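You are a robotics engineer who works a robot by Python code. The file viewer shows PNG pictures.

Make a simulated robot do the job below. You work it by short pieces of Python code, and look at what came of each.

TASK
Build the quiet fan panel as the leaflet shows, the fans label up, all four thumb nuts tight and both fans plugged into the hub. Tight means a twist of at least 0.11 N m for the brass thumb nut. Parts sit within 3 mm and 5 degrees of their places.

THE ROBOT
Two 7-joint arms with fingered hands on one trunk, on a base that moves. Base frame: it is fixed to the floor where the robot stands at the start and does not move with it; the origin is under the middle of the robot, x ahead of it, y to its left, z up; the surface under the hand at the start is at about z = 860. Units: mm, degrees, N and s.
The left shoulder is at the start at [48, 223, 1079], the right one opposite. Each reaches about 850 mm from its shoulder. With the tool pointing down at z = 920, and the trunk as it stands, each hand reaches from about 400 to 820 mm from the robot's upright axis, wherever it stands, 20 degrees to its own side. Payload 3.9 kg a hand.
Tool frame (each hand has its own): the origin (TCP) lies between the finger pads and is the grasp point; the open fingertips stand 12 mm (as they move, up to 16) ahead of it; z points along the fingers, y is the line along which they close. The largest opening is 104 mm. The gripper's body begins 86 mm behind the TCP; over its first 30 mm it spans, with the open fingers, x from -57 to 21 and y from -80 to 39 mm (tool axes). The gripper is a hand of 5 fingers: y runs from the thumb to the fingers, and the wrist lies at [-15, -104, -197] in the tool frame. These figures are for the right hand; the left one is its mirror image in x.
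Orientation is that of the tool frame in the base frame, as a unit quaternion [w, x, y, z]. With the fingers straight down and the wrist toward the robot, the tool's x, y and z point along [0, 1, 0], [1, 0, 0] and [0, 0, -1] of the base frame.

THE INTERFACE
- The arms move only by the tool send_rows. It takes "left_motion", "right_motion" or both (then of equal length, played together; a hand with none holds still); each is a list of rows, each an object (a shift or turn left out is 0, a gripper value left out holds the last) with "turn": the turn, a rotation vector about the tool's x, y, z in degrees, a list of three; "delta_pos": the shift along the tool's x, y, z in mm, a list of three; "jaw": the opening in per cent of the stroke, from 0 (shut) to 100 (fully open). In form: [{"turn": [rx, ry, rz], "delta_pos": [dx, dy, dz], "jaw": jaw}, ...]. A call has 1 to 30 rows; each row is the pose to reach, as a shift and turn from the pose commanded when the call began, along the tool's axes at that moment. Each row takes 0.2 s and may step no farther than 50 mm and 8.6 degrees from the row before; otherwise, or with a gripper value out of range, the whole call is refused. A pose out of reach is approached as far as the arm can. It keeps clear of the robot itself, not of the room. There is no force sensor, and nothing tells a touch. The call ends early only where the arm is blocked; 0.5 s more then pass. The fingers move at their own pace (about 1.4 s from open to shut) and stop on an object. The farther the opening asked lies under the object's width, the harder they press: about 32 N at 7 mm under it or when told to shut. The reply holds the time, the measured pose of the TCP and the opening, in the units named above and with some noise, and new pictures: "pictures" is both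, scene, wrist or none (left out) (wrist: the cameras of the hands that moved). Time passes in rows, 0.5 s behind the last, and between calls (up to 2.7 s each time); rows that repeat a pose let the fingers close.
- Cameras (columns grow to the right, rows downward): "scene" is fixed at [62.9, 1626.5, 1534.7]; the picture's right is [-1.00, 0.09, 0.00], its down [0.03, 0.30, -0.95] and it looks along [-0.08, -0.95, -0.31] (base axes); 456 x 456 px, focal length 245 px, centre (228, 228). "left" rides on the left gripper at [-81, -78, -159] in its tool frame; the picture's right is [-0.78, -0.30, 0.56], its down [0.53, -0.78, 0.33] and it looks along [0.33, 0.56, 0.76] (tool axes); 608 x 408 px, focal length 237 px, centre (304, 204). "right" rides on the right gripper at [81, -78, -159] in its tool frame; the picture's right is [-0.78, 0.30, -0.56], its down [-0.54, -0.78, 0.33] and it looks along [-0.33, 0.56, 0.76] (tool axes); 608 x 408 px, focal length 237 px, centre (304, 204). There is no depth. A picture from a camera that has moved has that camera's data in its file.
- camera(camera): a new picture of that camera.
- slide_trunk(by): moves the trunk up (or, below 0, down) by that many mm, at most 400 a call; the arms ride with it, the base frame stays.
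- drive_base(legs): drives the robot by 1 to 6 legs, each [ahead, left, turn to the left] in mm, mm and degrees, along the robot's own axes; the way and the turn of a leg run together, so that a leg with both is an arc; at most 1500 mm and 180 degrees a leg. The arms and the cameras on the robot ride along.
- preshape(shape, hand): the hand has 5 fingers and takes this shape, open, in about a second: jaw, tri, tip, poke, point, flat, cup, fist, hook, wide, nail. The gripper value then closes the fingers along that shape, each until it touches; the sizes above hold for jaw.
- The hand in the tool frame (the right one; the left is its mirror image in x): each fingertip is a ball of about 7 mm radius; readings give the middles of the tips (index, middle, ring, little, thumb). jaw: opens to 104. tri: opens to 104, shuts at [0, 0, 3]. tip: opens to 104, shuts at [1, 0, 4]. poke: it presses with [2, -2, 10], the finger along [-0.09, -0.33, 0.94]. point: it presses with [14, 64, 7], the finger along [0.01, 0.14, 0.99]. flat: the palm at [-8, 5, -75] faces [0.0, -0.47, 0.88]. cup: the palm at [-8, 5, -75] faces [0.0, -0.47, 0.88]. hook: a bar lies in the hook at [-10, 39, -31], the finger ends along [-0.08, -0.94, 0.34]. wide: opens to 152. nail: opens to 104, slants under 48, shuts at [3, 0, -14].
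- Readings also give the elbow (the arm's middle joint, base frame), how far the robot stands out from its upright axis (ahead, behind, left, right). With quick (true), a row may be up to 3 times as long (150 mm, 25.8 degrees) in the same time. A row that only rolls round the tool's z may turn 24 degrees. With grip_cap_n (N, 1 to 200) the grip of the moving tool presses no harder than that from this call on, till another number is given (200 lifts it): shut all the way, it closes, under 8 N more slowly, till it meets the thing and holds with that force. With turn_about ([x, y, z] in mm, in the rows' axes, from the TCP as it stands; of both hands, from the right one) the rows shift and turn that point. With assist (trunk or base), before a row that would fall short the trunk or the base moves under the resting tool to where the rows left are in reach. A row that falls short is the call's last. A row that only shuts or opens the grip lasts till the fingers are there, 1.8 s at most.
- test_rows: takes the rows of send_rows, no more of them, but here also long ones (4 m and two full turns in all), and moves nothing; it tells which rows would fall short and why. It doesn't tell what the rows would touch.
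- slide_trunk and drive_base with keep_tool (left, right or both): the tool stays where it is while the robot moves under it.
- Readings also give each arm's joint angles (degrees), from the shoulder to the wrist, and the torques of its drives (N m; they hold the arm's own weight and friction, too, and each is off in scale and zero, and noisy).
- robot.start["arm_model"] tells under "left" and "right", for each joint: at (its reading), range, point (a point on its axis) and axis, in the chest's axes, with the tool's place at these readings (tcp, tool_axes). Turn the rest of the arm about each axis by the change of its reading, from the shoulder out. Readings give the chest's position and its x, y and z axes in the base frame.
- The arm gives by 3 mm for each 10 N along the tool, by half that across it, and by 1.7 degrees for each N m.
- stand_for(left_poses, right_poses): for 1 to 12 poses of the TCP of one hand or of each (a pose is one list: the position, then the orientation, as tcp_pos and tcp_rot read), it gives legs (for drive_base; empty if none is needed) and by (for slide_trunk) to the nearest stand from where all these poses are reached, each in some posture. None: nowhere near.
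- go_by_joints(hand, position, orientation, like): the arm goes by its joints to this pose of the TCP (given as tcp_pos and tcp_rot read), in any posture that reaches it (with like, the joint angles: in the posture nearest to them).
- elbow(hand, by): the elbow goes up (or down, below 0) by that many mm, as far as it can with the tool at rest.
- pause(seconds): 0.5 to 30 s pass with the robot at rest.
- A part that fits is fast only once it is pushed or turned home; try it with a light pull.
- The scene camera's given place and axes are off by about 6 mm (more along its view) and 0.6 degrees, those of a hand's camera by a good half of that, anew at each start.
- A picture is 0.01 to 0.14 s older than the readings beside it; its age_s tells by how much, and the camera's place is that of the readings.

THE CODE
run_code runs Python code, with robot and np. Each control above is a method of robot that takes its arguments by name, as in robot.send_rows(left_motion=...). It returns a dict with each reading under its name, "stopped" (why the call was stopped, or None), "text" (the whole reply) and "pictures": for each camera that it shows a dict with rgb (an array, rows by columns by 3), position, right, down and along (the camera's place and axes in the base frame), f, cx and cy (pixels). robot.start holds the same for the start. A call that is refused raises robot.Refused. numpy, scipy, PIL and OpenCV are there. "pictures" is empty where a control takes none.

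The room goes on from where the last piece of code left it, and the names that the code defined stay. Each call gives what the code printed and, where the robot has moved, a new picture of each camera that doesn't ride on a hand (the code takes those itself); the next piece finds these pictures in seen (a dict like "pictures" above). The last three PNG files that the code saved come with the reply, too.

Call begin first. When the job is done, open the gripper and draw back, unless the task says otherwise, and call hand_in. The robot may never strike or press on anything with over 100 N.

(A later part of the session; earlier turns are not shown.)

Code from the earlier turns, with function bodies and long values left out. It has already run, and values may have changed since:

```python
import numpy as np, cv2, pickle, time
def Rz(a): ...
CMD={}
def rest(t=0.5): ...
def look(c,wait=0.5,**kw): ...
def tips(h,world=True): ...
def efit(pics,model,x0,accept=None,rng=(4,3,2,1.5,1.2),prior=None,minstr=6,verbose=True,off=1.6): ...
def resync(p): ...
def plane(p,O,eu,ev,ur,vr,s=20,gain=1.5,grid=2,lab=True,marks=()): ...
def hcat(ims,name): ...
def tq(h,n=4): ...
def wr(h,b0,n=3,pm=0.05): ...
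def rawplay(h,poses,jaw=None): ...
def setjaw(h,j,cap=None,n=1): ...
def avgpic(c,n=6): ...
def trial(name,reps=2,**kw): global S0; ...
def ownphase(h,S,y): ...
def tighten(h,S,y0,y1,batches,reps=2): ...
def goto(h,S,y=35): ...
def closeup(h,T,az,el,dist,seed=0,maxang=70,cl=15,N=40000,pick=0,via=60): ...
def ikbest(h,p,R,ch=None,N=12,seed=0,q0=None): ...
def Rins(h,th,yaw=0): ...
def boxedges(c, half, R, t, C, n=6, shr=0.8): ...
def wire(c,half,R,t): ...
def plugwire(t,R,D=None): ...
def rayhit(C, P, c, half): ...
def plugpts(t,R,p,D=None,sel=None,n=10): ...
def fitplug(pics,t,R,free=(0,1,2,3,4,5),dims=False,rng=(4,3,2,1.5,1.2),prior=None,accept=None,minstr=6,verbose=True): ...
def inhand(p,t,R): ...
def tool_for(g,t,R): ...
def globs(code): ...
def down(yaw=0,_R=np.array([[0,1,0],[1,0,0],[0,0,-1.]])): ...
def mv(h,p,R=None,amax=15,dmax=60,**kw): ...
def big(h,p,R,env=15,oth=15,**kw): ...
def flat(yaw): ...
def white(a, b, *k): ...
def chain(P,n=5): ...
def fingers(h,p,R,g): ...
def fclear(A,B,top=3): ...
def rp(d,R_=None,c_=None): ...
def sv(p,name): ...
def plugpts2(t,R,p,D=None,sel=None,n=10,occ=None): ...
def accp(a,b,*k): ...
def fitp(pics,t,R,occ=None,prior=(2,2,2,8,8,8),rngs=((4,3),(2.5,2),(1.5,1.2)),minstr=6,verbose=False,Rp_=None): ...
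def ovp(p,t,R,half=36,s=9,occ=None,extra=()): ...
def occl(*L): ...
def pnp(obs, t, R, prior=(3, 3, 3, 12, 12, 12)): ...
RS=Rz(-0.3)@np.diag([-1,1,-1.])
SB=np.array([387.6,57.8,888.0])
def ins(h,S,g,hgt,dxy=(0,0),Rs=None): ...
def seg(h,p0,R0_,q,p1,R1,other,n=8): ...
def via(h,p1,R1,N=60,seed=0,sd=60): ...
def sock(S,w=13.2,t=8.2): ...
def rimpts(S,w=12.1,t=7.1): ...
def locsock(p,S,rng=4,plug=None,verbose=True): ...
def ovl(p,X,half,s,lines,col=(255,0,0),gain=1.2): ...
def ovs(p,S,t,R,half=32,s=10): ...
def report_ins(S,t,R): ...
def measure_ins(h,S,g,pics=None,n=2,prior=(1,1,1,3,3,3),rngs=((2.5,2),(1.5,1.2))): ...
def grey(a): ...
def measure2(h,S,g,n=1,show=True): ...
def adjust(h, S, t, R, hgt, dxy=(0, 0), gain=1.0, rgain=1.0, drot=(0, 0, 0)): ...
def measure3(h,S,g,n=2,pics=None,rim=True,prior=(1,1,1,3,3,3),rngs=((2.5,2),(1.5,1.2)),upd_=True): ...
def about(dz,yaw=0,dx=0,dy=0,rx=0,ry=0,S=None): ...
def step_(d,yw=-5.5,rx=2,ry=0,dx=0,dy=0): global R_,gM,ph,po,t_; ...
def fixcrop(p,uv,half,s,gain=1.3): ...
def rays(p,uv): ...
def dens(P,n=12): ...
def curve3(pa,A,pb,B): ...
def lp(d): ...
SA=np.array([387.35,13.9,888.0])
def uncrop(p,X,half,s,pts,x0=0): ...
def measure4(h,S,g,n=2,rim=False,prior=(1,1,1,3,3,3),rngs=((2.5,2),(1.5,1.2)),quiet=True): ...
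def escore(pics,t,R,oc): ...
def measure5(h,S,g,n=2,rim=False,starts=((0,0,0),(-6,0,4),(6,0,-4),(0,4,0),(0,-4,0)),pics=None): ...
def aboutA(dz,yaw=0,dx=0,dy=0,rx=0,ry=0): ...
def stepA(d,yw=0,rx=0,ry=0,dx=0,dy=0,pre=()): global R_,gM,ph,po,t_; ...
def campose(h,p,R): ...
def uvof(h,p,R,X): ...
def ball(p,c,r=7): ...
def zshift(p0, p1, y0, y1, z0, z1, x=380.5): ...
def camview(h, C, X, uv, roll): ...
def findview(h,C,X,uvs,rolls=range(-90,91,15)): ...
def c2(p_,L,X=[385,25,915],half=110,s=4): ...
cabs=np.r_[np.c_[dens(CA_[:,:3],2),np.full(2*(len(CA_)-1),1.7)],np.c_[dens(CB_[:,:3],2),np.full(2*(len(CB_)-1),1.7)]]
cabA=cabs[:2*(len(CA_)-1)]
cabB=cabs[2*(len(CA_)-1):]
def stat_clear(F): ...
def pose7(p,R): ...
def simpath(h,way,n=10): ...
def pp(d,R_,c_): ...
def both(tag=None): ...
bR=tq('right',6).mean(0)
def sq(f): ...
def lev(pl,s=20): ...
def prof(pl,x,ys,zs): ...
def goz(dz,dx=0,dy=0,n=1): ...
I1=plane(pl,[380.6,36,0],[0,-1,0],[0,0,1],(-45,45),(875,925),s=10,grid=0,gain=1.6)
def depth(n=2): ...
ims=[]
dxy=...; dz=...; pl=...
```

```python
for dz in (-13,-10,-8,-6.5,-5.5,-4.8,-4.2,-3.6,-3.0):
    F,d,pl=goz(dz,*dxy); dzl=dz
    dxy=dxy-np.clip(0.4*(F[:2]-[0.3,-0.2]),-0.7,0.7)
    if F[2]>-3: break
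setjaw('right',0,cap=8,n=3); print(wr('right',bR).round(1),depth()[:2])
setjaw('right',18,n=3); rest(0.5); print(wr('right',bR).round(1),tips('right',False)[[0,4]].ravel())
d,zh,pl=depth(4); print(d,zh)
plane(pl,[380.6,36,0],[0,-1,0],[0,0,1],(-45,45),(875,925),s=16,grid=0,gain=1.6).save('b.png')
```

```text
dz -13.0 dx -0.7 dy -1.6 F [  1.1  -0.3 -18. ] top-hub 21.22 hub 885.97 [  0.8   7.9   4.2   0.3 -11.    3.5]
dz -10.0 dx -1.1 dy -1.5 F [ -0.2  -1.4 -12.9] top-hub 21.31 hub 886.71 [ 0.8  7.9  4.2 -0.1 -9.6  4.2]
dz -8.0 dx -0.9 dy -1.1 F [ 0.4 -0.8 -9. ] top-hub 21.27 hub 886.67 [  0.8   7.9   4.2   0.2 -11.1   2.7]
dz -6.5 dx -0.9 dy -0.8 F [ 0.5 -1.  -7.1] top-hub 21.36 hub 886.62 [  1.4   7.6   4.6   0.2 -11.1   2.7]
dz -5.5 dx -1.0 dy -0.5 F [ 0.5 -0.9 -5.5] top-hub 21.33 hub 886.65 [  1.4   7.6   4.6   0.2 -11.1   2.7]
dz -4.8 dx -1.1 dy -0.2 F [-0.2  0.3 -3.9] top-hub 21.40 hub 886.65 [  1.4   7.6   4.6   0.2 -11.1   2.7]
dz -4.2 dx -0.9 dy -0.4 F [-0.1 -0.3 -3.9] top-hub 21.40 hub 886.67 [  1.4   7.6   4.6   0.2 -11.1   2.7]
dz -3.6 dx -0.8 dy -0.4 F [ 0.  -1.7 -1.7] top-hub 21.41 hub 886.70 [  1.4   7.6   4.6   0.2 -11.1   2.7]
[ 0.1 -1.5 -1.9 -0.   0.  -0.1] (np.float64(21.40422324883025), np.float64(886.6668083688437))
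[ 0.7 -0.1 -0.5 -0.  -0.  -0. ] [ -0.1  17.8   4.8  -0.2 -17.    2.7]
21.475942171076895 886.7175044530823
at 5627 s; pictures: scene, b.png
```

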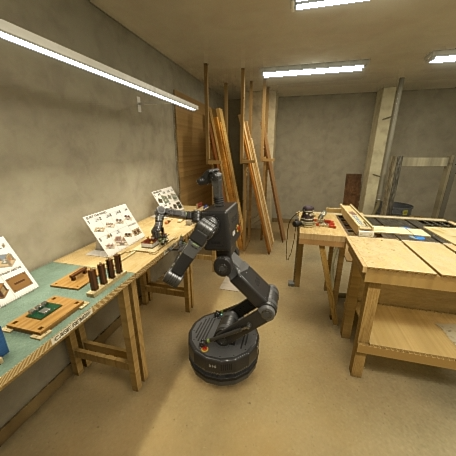

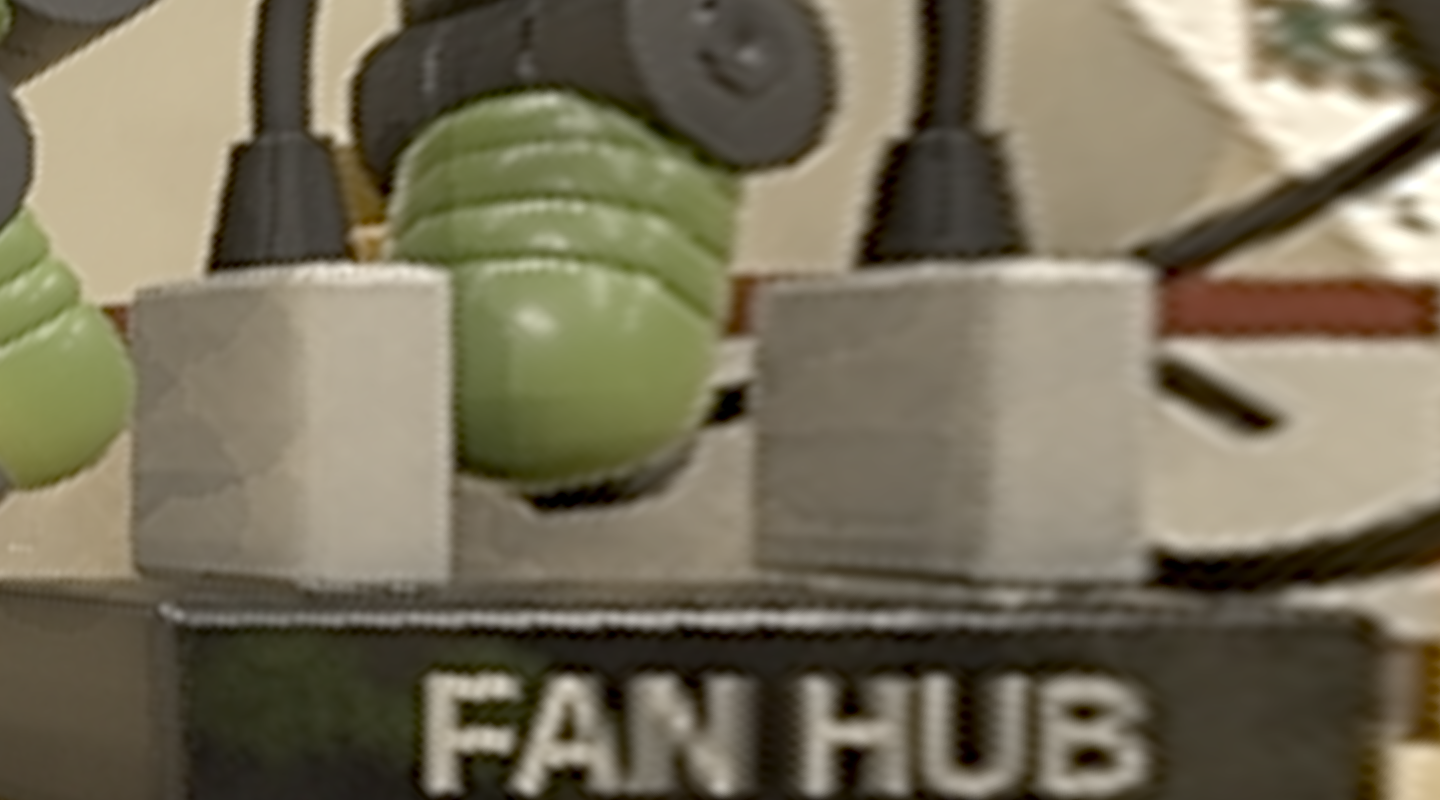

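```python
p0_,R_=CMD['right']; dr=-Rins('right',-20)[:,2]
rawplay('right',[(p0_+dr*3*k,R_) for k in range(1,11)]); print(wr('right',bR).round(1))
pl=look('left'); sv(pl,'c.png')
rawplay('right',[(p0_+dr*(30+6*k),R_) for k in range(1,9)])
def depth2(p,y0,y1):
    zs=np.arange(884,915,0.05); g=prof(p,380.6,np.arange(y0,y1,0.4),zs)
    def pk(lo,hi):
        m=(zs>lo)&(zs<hi); z=zs[m]; v=g[m]; i=v.argmax(); w=np.clip(v-0.5*(v.max()+np.median(v)),0,None)*(np.abs(z-z[i])<1); return (w*z).sum()/w.sum()
    return pk(906,909.6)-pk(885,887.6)
pl=avgpic('left',5); print(depth2(pl,55,59.5),depth2(pl,11.5,17))
plane(pl,[380.6,36,0],[0,-1,0],[0,0,1],(-45,45),(875,925),s=16,grid=0,gain=1.6).save('b.png')
pr=look('right'); resync(pr); ovl(pr,[385,25,915],90,5,[],gain=1.4).save('a.png')
```

```text
[ 0.9 -0.3  0.  -0.   0.  -0.1]
pic 2027 not located 3
21.600610375615247 21.750166095347595
pic 2033 loc 25 / 29 med 0.17 corr [-1.3  -0.01 -0.46  0.02 -0.02  0.05]
at 5637 s; pictures: scene, c.png, b.png, a.png
```

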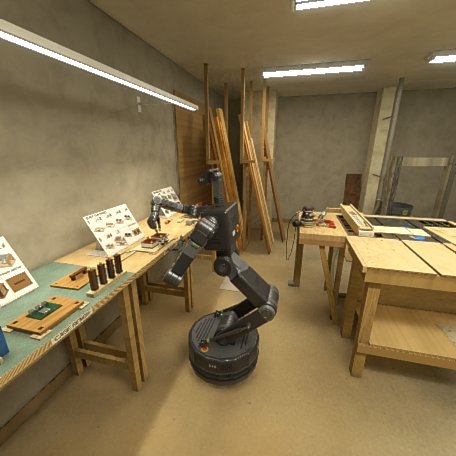

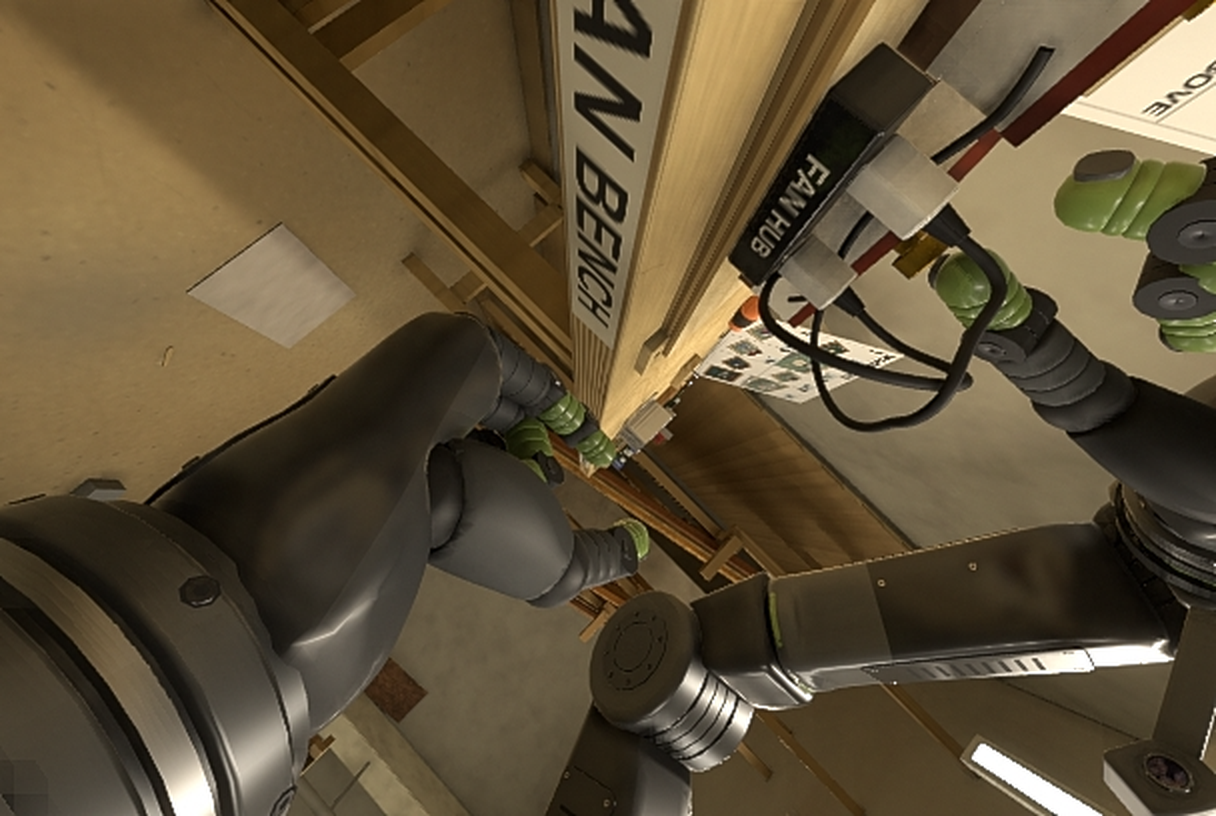

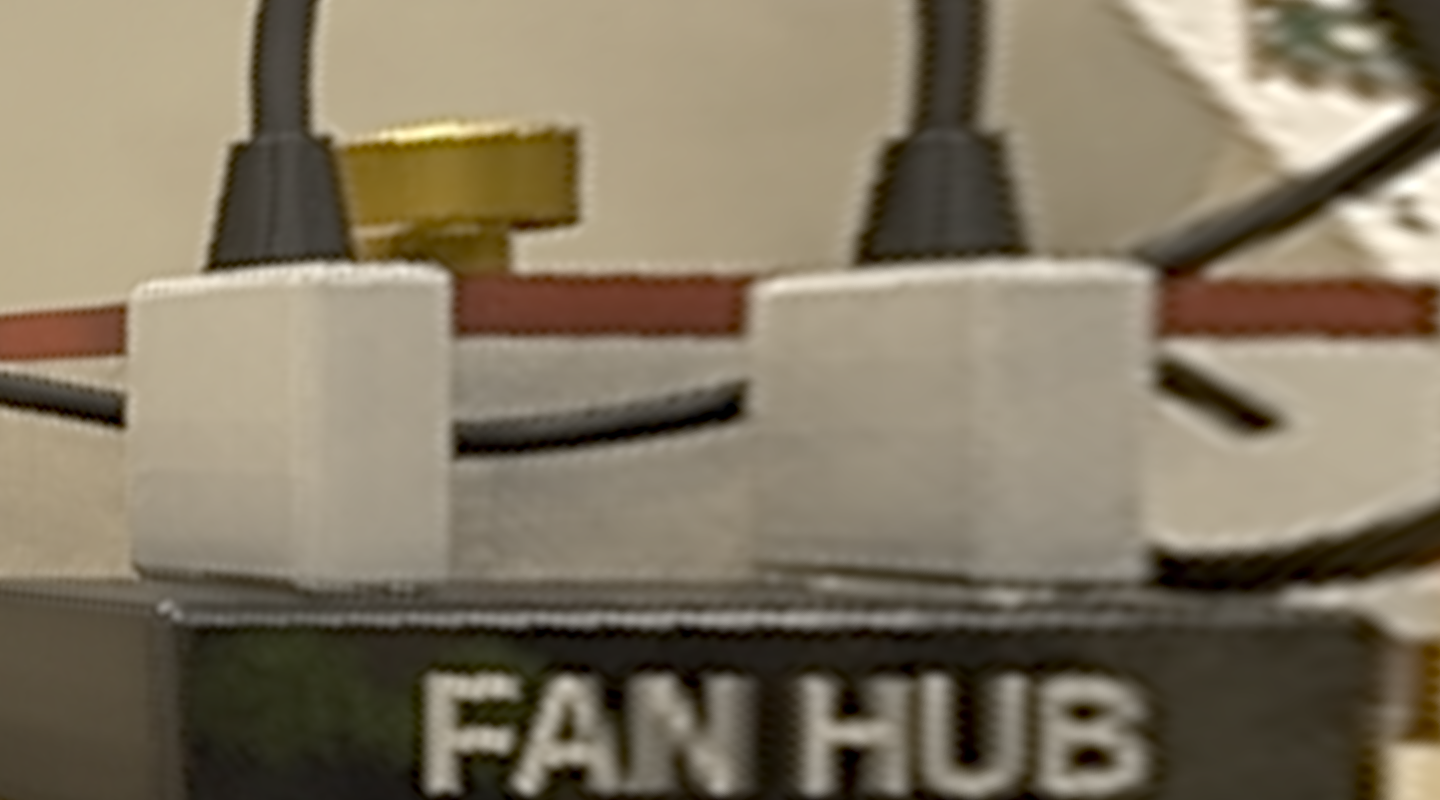

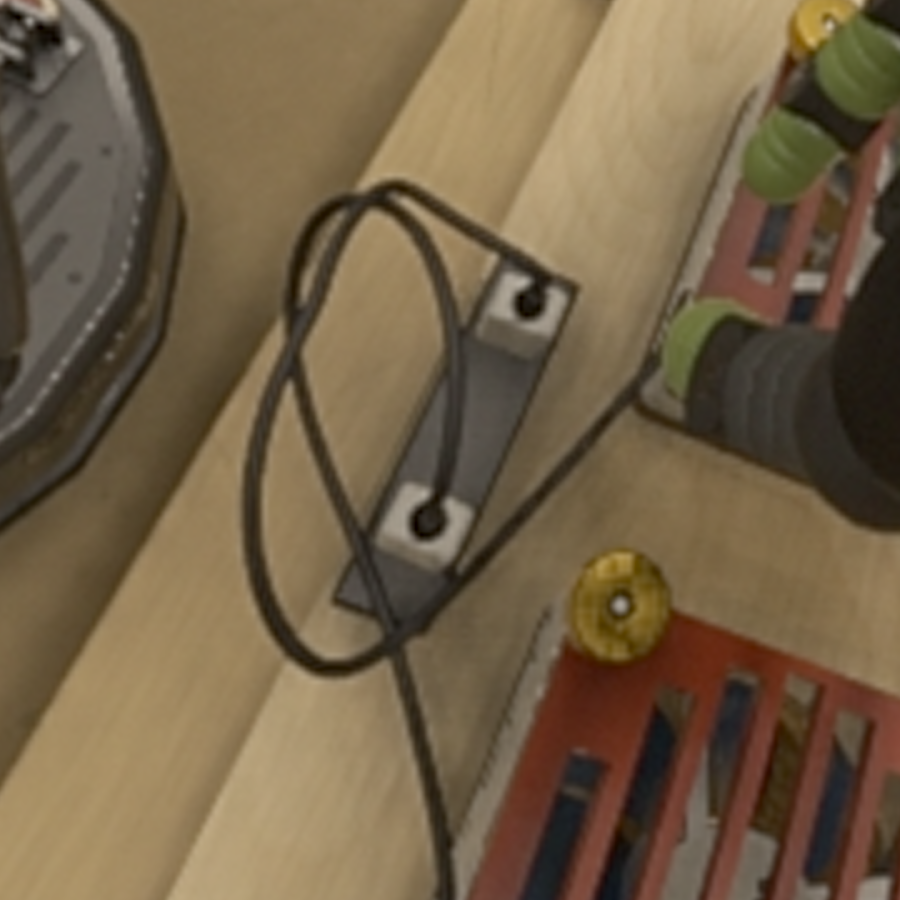

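```python
pr=avgpic('right',3)
tA0=np.array([387.35,13.9,899.1]); tB0=np.array([387.6,57.8,899.0])
def fitxy(p,t):
    R=RS; x=np.zeros(3)
    for rr in ((3,2),(1.5,1.2)):
        un=lambda x:(t+[x[0],x[1],0],Rz(x[2])@RS)
        SEL=plugpts2(*un(x),p,occ=cabs); xs=x.copy()
        x=xs+efit([p],lambda y,p_:plugpts2(*un(xs+y),p_,None,SEL),np.zeros(3),accp,rng=rr,prior=[2,2,3],minstr=6,verbose=True)
    return un(x)
tA,RA=fitxy(pr,tA0); I1=ovs(pr,SA+[0,0,6],tA,RA,22,14)
tB2,RB2=fitxy(pr,tB0); I2=ovs(pr,SB+[0,0,6],tB2,RB2,22,14)
hcat([I1,I2],'a.png'); print(tA,tB2)
cA=np.array([tA[0],tA[1],904.0])
plugB=np.array([[tB2[0]+x_,tB2[1],z_,4.5] for x_ in (-3,0,3) for z_ in (895,900,905)]+[[tB2[0],tB2[1],z_,3.5] for z_ in (911,915)])
def stat2(F):
    out={}
    for k,s in F.items():
        d=[]
        for lo,hi in (([418.4,55.6,872],[510.5,148.5,912.7]),([418.4,-75.5,872],[510.5,16.5,912.7]),([377.5,-2,872],[397.5,74,888.9])):
            e=np.maximum(np.maximum(np.array(lo)-s[:,:3],s[:,:3]-np.array(hi)),0); d.append((np.linalg.norm(e,axis=1)-s[:,3]).min())
        for n_ in ((423,143.5),(505.6,60.5),(423,11.3),(505.5,-70.5)):
            r_=np.maximum(np.linalg.norm(s[:,:2]-n_,axis=1)-10,0); z_=np.maximum(s[:,2]-925,0); d.append((np.hypot(r_,z_)-s[:,3]).min())
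        out[k]=round(float(min(d)),1)
    return out
cabB2=cabB+np.array([-2.5,3,-2,0])*np.exp(-np.arange(len(cabB))/40)[:,None]
for th in (-10,-14,-18,-22):
    R_=Rins('right',th); res=[]
    for d in (0,10,20,30,40,55,70):
        F=fingers('right',pp(d,R_,cA),R_,17)
        res.append((fclear(F,{'A':cabA},1)[0][0],fclear(F,{'B':cabB2},1)[0][0],fclear(F,{'P':plugB},1)[0][0],min(stat2(F).values())))
    print(th,np.array(res).T.round(0).tolist())
F=fingers('right',pp(0,Rins('right',-14),cA),Rins('right',-14),17); print(fclear(F,{'A':cabA,'B':cabB2},4))
```

```text
fit [-0.25 -0.79 -1.45] n [54] med 0.08 inl 0.86 sd [0.05 0.12 0.99]
fit [ 0.   -0.18 -0.11] n [50] med 0.04 inl 1.0 sd [0.04 0.07 0.87]
fit [-0.52 -0.88  0.62] n [39] med 0.21 inl 0.88 sd [0.07 0.12 1.15]
fit [ 0.01 -0.15  0.17] n [41] med 0.18 inl 0.95 sd [0.09 0.12 1.34]
[387.11  12.93 899.1 ] [387.09  56.78 899.  ]
-10 [[5.0, 6.0, 4.0, 2.0, 1.0, 10.0, 23.0], [-6.0, -1.0, 5.0, 9.0, 16.0, 26.0, 38.0], [5.0, 9.0, 16.0, 22.0, 29.0, 41.0, 54.0], [7.0, 15.0, 15.0, 16.0, 20.0, 30.0, 43.0]]
-14 [[5.0, 7.0, 6.0, 4.0, 4.0, 12.0, 25.0], [-6.0, -2.0, 5.0, 10.0, 17.0, 27.0, 38.0], [5.0, 9.0, 16.0, 22.0, 29.0, 41.0, 54.0], [6.0, 13.0, 14.0, 14.0, 18.0, 28.0, 41.0]]
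-18 [[5.0, 7.0, 7.0, 6.0, 6.0, 15.0, 27.0], [-6.0, -2.0, 5.0, 11.0, 18.0, 28.0, 39.0], [5.0, 10.0, 16.0, 23.0, 30.0, 41.0, 54.0], [4.0, 12.0, 12.0, 12.0, 16.0, 26.0, 39.0]]
-22 [[5.0, 8.0, 7.0, 8.0, 8.0, 17.0, 29.0], [-7.0, -2.0, 5.0, 12.0, 19.0, 29.0, 40.0], [6.0, 10.0, 16.0, 23.0, 30.0, 42.0, 55.0], [1.0, 10.0, 10.0, 11.0, 13.0, 24.0, 36.0]]
[(-6.2, 'thumb', 'B'), (-2.7, 'index', 'B'), (5.1, 'thumb', 'A'), (8.6, 'index', 'A')]
at 5638 s; pictures: scene, a.png
```

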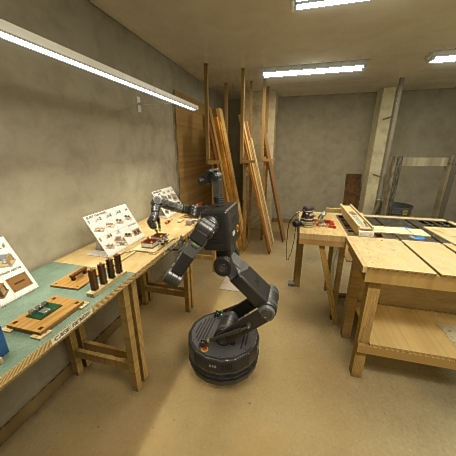

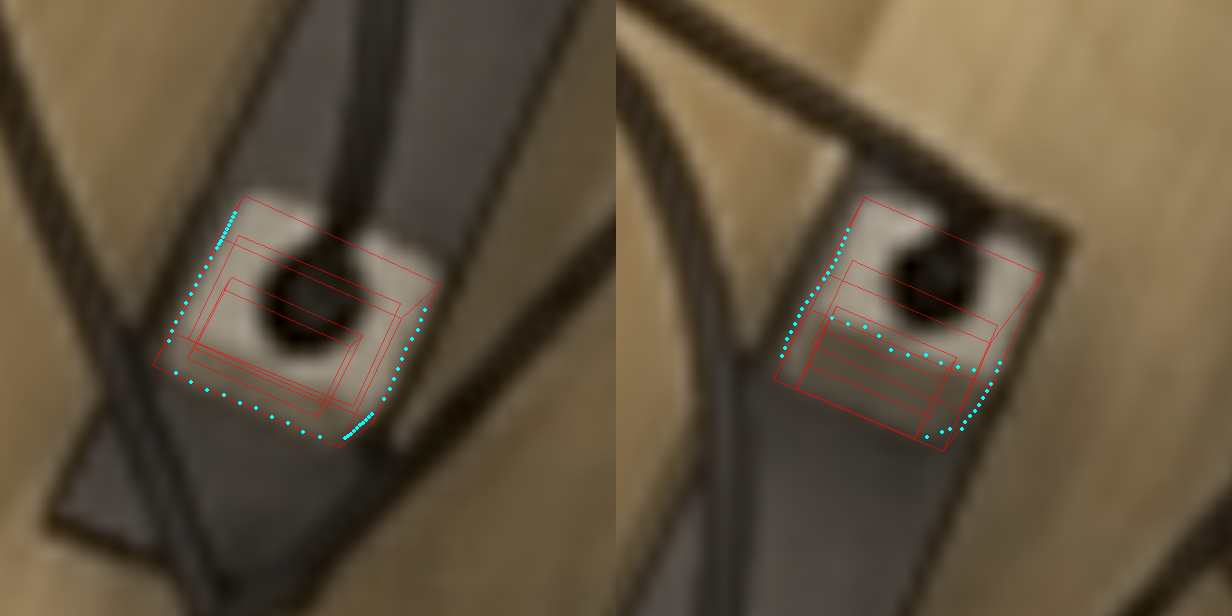

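```python
RfA=Rins('right',-14); cA=np.array([387.1,13.4,904.3])
setjaw('right',16,n=2)
mv('right',pp(75,RfA,cA),RfA,step=15)
pr=look('right'); resync(pr)
mv('right',pp(20,RfA,cA),RfA,step=5)
def bothA():
    pr=look('right'); pl=look('left',0)
    A=plane(pl,[387.5,36,0],[0,-1,0],[0,0,1],(-35,70),(868,960),s=8,grid=0,gain=1.7)
    B=ovl(pr,[388,14,903],46,8,plugwire(np.array([387.1,13.4,899.1]),RS),gain=1.5)
    hcat([A,B],'a.png'); return pr,pl
pr,pl=bothA(); print(pr['pt']-CMD['right'][0]); print(tips('right',False)[[0,4]].ravel())
```

```text
right t 5640.5 pos [409.02  13.29 981.3 ] err [ 2.06 -0.51  1.05] [-0.15  0.21  0.16] gap 14.7 q [81, 28, -56, 74, 106, -96, -39] elb [234, -245, 1060]
pic 2037 loc 33 / 35 med 0.12 corr [-0.56  0.08 -0.41  0.05  0.    0.  ]
right t 5643.7 pos [392.98  11.18 926.  ] err [-0.68 -2.62 -0.88] [-0.02 -0.23 -0.31] gap 14.7 q [75, 32, -58, 80, 104, -90, -40] elb [218, -264, 1032]
pic 2038 loc 25 / 27 med 0.14 corr [ 0.6  -0.31  0.11  0.01  0.05  0.01]
pic 2039 not located 3
[ 0.34 -0.84 -0.5 ]
[  0.9  15.7   4.8  -0.2 -17.    2.7]
at 5644 s; pictures: scene, a.png
```

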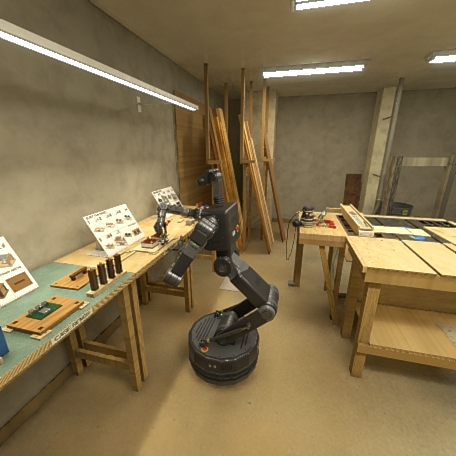

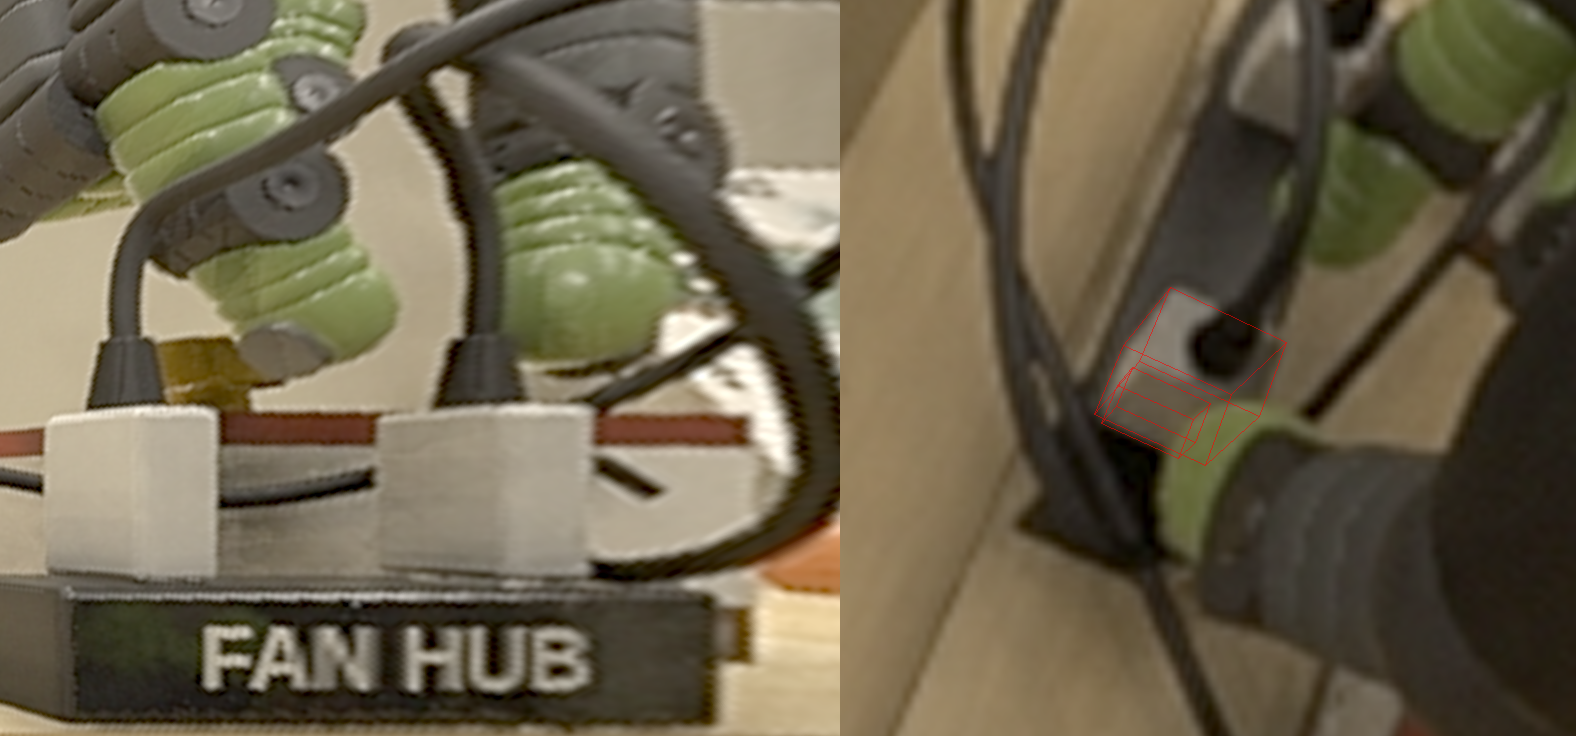

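```python
resync(pr)
mv('right',pp(8,RfA,cA),RfA,step=3)
pr=look('right'); resync(pr); bR=tq('right',4).mean(0)
mv('right',pp(0,RfA,cA),RfA,step=2)
pr,pl=bothA(); print(pr['pt']-CMD['right'][0]); print(tips('right',False)[[0,4]].ravel(),wr('right',bR).round(1))
```

```text
right t 5645.4 pos [389.32  14.21 914.3 ] err [-1.44  0.41 -0.94] [ 0.04 -0.23  0.16] gap 14.7 q [74, 32, -58, 81, 104, -89, -41] elb [214, -262, 1027]
pic 2040 loc 27 / 29 med 0.1 corr [-0.08 -0.32 -0.79  0.02  0.03  0.06]
right t 5649.0 pos [388.36  13.33 908.9 ] err [-0.46 -0.47  1.42] [-0.05  0.34  0.26] gap 14.5 q [73, 32, -58, 80, 104, -89, -41] elb [209, -261, 1022]
pic 2041 loc 25 / 27 med 0.16 corr [ 0.48  0.46 -0.41 -0.01  0.04  0.03]
pic 2042 not located 3
[-0.74  0.67  1.03]
[  0.9  15.7   4.8   0.  -16.4   2.2] [-0.4 -0.  -0.2 -0.  -0.  -0. ]
at 5651 s; pictures: scene, a.png
```

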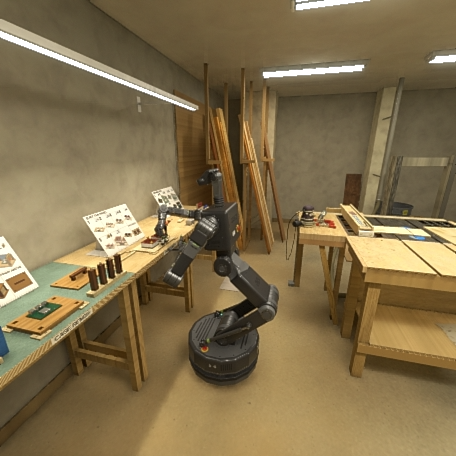

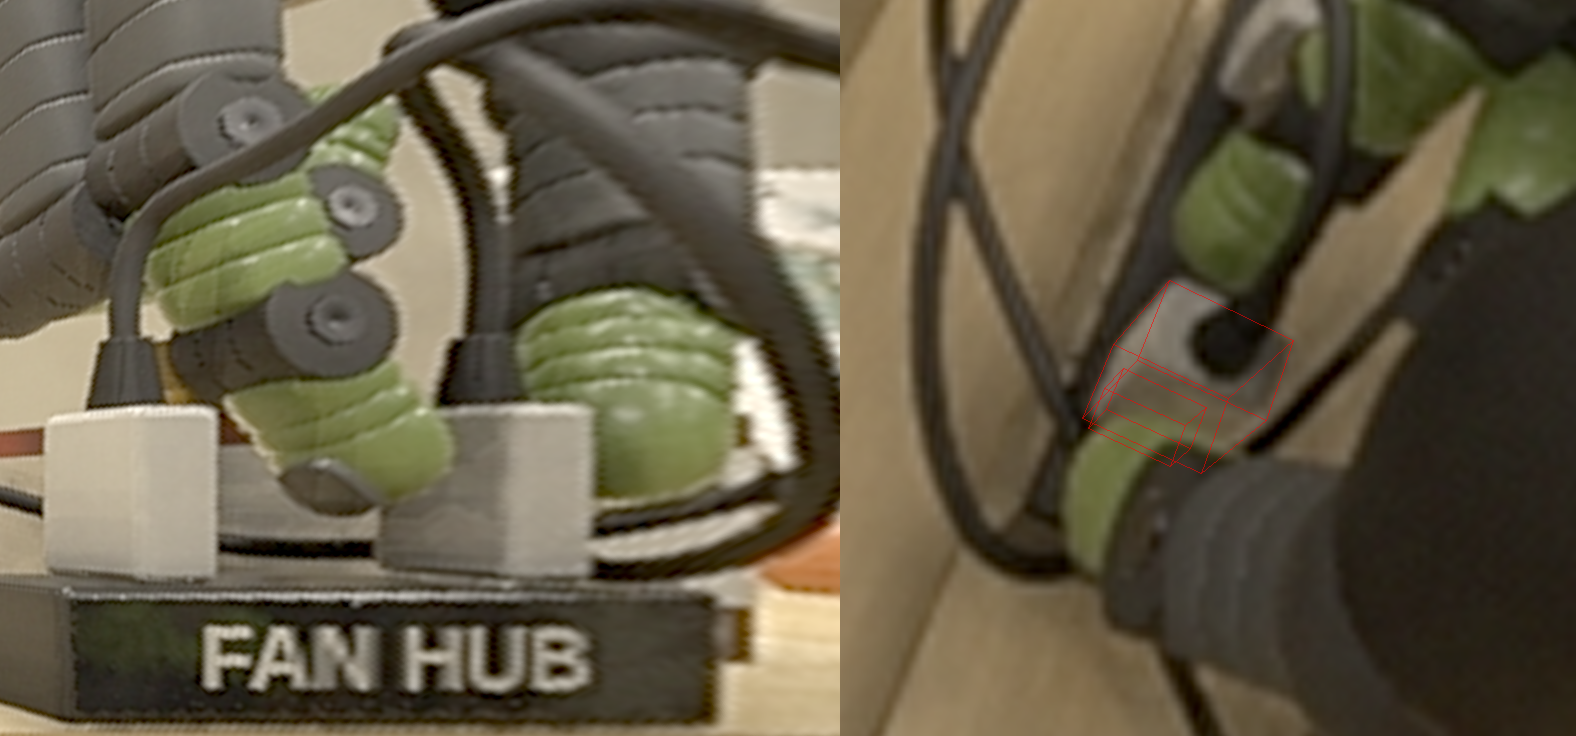

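```python
p0_,R_=CMD['right']; rawplay('right',[(p0_+[0.6,-0.4,-0.6],R_)]*2)
pr=look('right'); print(pr['pt']-pp(0,RfA,cA))
bR=tq('right',6).mean(0)
def depth(n=2):
    p=avgpic('left',n); zs=np.arange(884,915,0.05); g=prof(p,380.6,np.arange(11.5,16.5,0.4),zs)
    def pk(lo,hi):
        m=(zs>lo)&(zs<hi); z=zs[m]; v=g[m]; i=v.argmax(); w=np.clip(v-0.5*(v.max()+np.median(v)),0,None)*(np.abs(z-z[i])<1); return (w*z).sum()/w.sum()
    zh=pk(885.0,887.6); zt=pk(906,910)
    return zt-zh,zh,p
def levA(pl,s=10): return plane(pl,[380.6,14,0],[0,-1,0],[0,0,1],(-25,19),(880,920),s=s,grid=0,gain=1.6)
d,zh,pl=depth(); print(d,zh); I0=levA(pl,14)
setjaw('right',0,cap=8,n=1); rest(0.5); print(tips('right',False)[[0,4]].ravel(), wr('right',bR).round(1))
d,zh,pl=depth(); print(d,zh); hcat([I0,levA(pl,14)],'a.png')
```

```text
pic 2043 loc 24 / 26 med 0.12 corr [ 0.05 -0.36 -0.44  0.01  0.02  0.08]
[ 0.32  0.17 -0.08]
21.776614230638643 886.7840016536774
[  2.6   8.9   5.1   0.2 -10.7   3.3] [-0.1 -1.9 -0.8 -0.  -0.   0. ]
21.863365597168013 886.8312394298358
at 5661 s; pictures: scene, a.png
```

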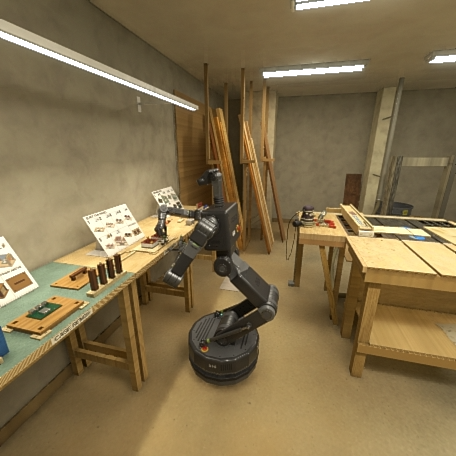

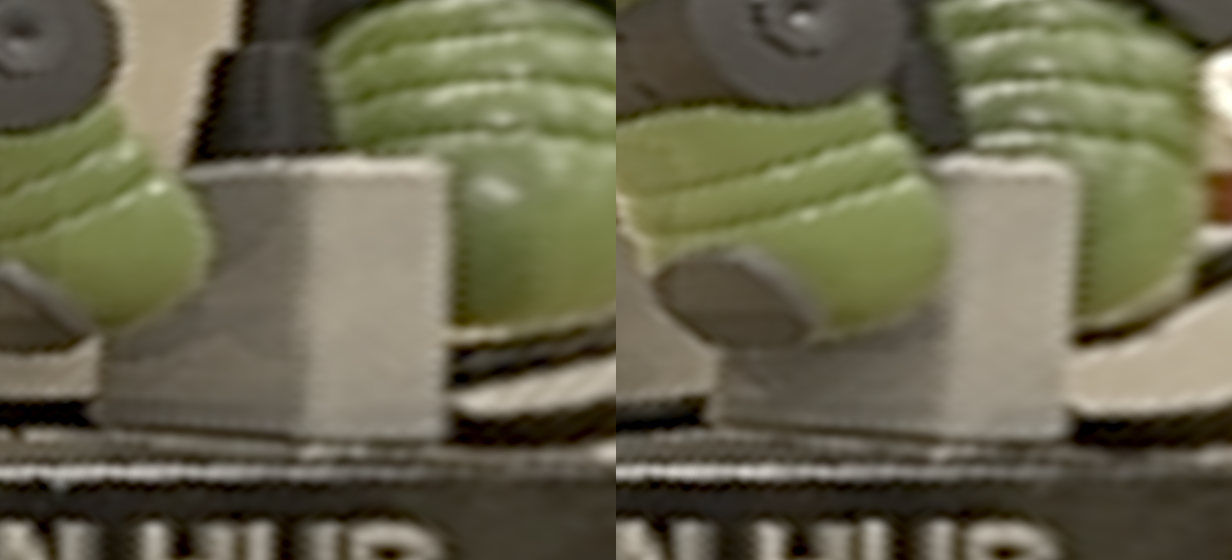

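```python
pS2,RS2=CMD['right']; dxy=np.array([0,1.1])
F,d,pl=goz(0,*dxy); dxy=dxy-np.clip(0.4*(F[:2]-[0.3,0]),-0.7,0.7)
setjaw('right',0,cap=14,n=3); F,d,pl=goz(-0.5,*dxy); dxy=dxy-np.clip(0.4*(F[:2]-[0.3,0]),-0.7,0.7)
setjaw('right',0,cap=21,n=3); ims=[]
for dz in (-1,-2.5,-4,-5.5,-7,-8,-9,-10,-11,-12):
    F,d,pl=goz(dz,*dxy); ims.append(levA(pl,10)); dzl=dz
    dxy=dxy-np.clip(0.35*(F[:2]-[0.3,-0.2]),-0.6,0.6)
    T_=tips('right',False)[[0,4]]
    if F[2]<-18 or np.abs(F[:2]).max()>4 or np.abs(T_[:,0]).max()>4.5: break
hcat([ims[0],ims[len(ims)//2],ims[-1]],'a.png')
plane(pl,[380.6,36,0],[0,-1,0],[0,0,1],(-45,45),(875,925),s=16,grid=0,gain=1.6).save('b.png')
```

```text
dz 0.0 dx 0.0 dy 1.1 F [-0.1 -1.9 -0.5] top-hub 21.88 hub 886.78 [  2.6   8.9   5.1   0.2 -10.7   3.3]
dz -0.5 dx 0.1 dy 1.8 F [-0.1 -0.4 -2.6] top-hub 21.77 hub 886.77 [  3.    6.9   5.2  -0.4 -10.3   2.7]
dz -1.0 dx 0.3 dy 2.0 F [ 1.3  0.3 -3.2] top-hub 21.82 hub 886.73 [  0.4   8.8   4.5  -0.9 -11.1   3.1]
dz -2.5 dx -0.1 dy 1.8 F [ 1.   0.5 -5.4] top-hub 21.62 hub 886.64 [  0.4   8.8   4.5  -0.9 -11.1   3.1]
dz -4.0 dx -0.3 dy 1.6 F [-0.   1.2 -8.2] top-hub 21.34 hub 886.70 [  0.6   6.9   5.4  -0.9 -11.1   3.1]
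dz -5.5 dx -0.2 dy 1.1 F [ 0.6 -0.1 -9.8] top-hub 21.32 hub 886.71 [  1.1   7.9   5.1  -0.9 -11.1   3.1]
dz -7.0 dx -0.3 dy 1.1 F [  0.4  -0.1 -11.8] top-hub 21.34 hub 886.60 [  1.1   7.9   5.1  -0.9 -11.1   3.1]
dz -8.0 dx -0.4 dy 1.0 F [  0.3   0.3 -13.7] top-hub 21.30 hub 886.50 [  1.1   7.9   5.1  -0.9 -11.1   3.1]
dz -9.0 dx -0.3 dy 0.8 F [  0.4   0.2 -15.5] top-hub 21.43 hub 887.11 [  1.7   7.7   4.6  -0.9 -11.1   3.1]
dz -10.0 dx -0.4 dy 0.7 F [  0.6   0.2 -15.2] top-hub 21.43 hub 887.10 [  1.7   7.7   4.6  -0.9 -11.1   3.1]
dz -11.0 dx -0.5 dy 0.6 F [ -0.1   0.5 -18.9] top-hub 21.36 hub 887.08 [  0.9   6.8   5.6  -1.1 -11.    3.5]
at 5694 s; pictures: scene, a.png, b.png
```

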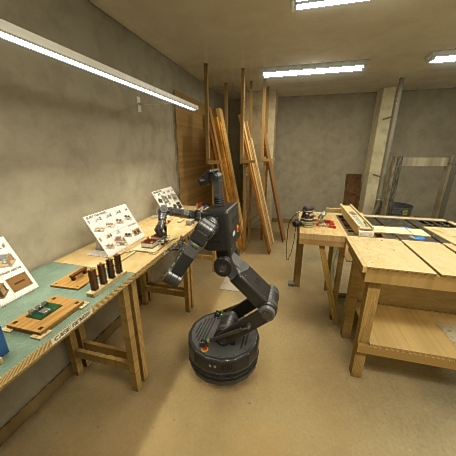

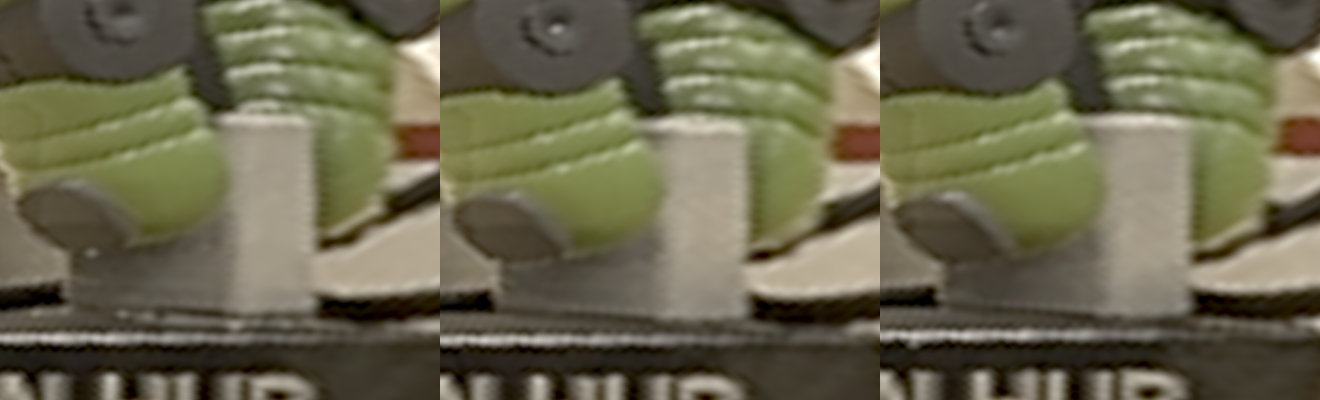

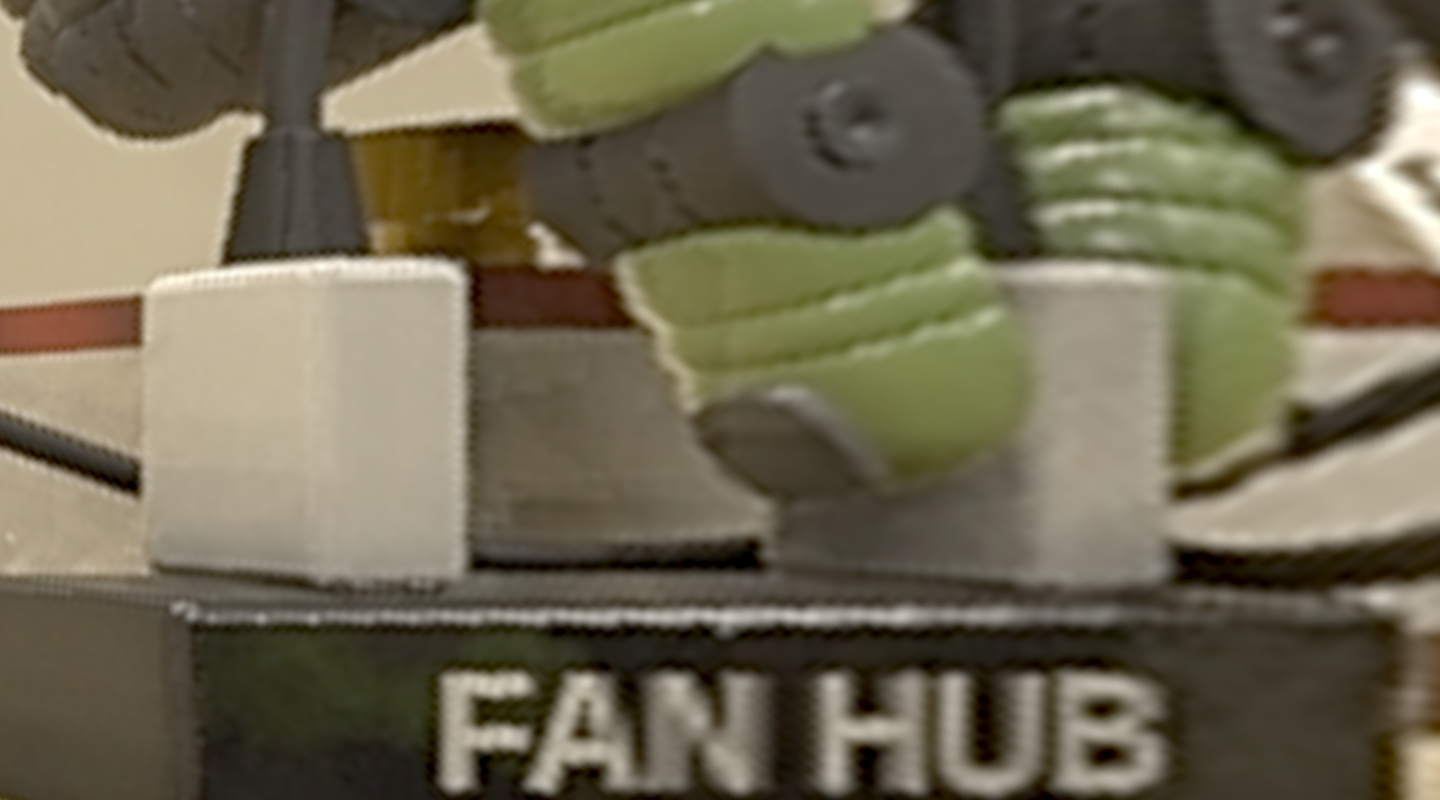

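```python
for dz in (-8,-5.5,-3.5,-2.2,-1.4,-0.8,-0.2):
    F,d,pl=goz(dz,*dxy); dzl=dz
    dxy=dxy-np.clip(0.4*(F[:2]-[0.3,-0.2]),-0.7,0.7)
    if F[2]>-3.5: break
setjaw('right',0,cap=8,n=3); print(wr('right',bR).round(1),depth()[:2])
setjaw('right',16,n=3); rest(0.5); print(wr('right',bR).round(1),tips('right',False)[[0,4]].ravel())
p0_,R_=CMD['right']; dr=-Rins('right',-17)[:,2]
rawplay('right',[(p0_+dr*2.5*k,R_) for k in range(1,11)]); print(wr('right',bR).round(1))
pr,pl=bothA()
pl=avgpic('left',4); print(depth2(pl,54,58.5),depth2(pl,11,16))
plane(pl,[380.6,36,0],[0,-1,0],[0,0,1],(-45,45),(875,925),s=16,grid=0,gain=1.6).save('b.png')
```

```text
dz -8.0 dx -0.3 dy 0.3 F [  0.7  -1.2 -13.9] top-hub 21.41 hub 887.15 [ 0.7  8.1  5.3 -1.3 -9.7  3.3]
dz -5.5 dx -0.5 dy 0.7 F [  0.3  -0.8 -10.2] top-hub 21.19 hub 887.05 [  0.7   8.1   5.3  -1.2 -10.8   3.3]
dz -3.5 dx -0.5 dy 1.0 F [-0.1 -1.3 -6. ] top-hub 21.38 hub 887.28 [ 0.7  8.1  5.3 -0.9 -9.   3. ]
dz -2.2 dx -0.3 dy 1.4 F [ 0.2 -1.1 -4.8] top-hub 21.41 hub 887.26 [ 0.7  8.1  5.3 -0.9 -9.   3. ]
dz -1.4 dx -0.3 dy 1.8 F [-0.1 -0.4 -3. ] top-hub 21.37 hub 887.32 [  0.7   8.1   5.3  -0.7 -11.1   3. ]
[-0.9 -0.4 -2.7 -0.  -0.   0. ] (np.float64(21.44664535951199), np.float64(887.2690079909829))
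[-0.2 -0.2 -0.1  0.   0.   0. ] [  1.4  16.    4.2  -0.7 -16.7   3.4]
[ 0.3  0.4  0.2 -0.  -0.   0.1]
pic 2082 loc 22 / 24 med 0.19 corr [ 0.33  0.18 -0.77 -0.02  0.05  0.02]
pic 2083 not located 3
21.845039696603294 21.57372313492681
at 5722 s; pictures: scene, a.png, b.png
```

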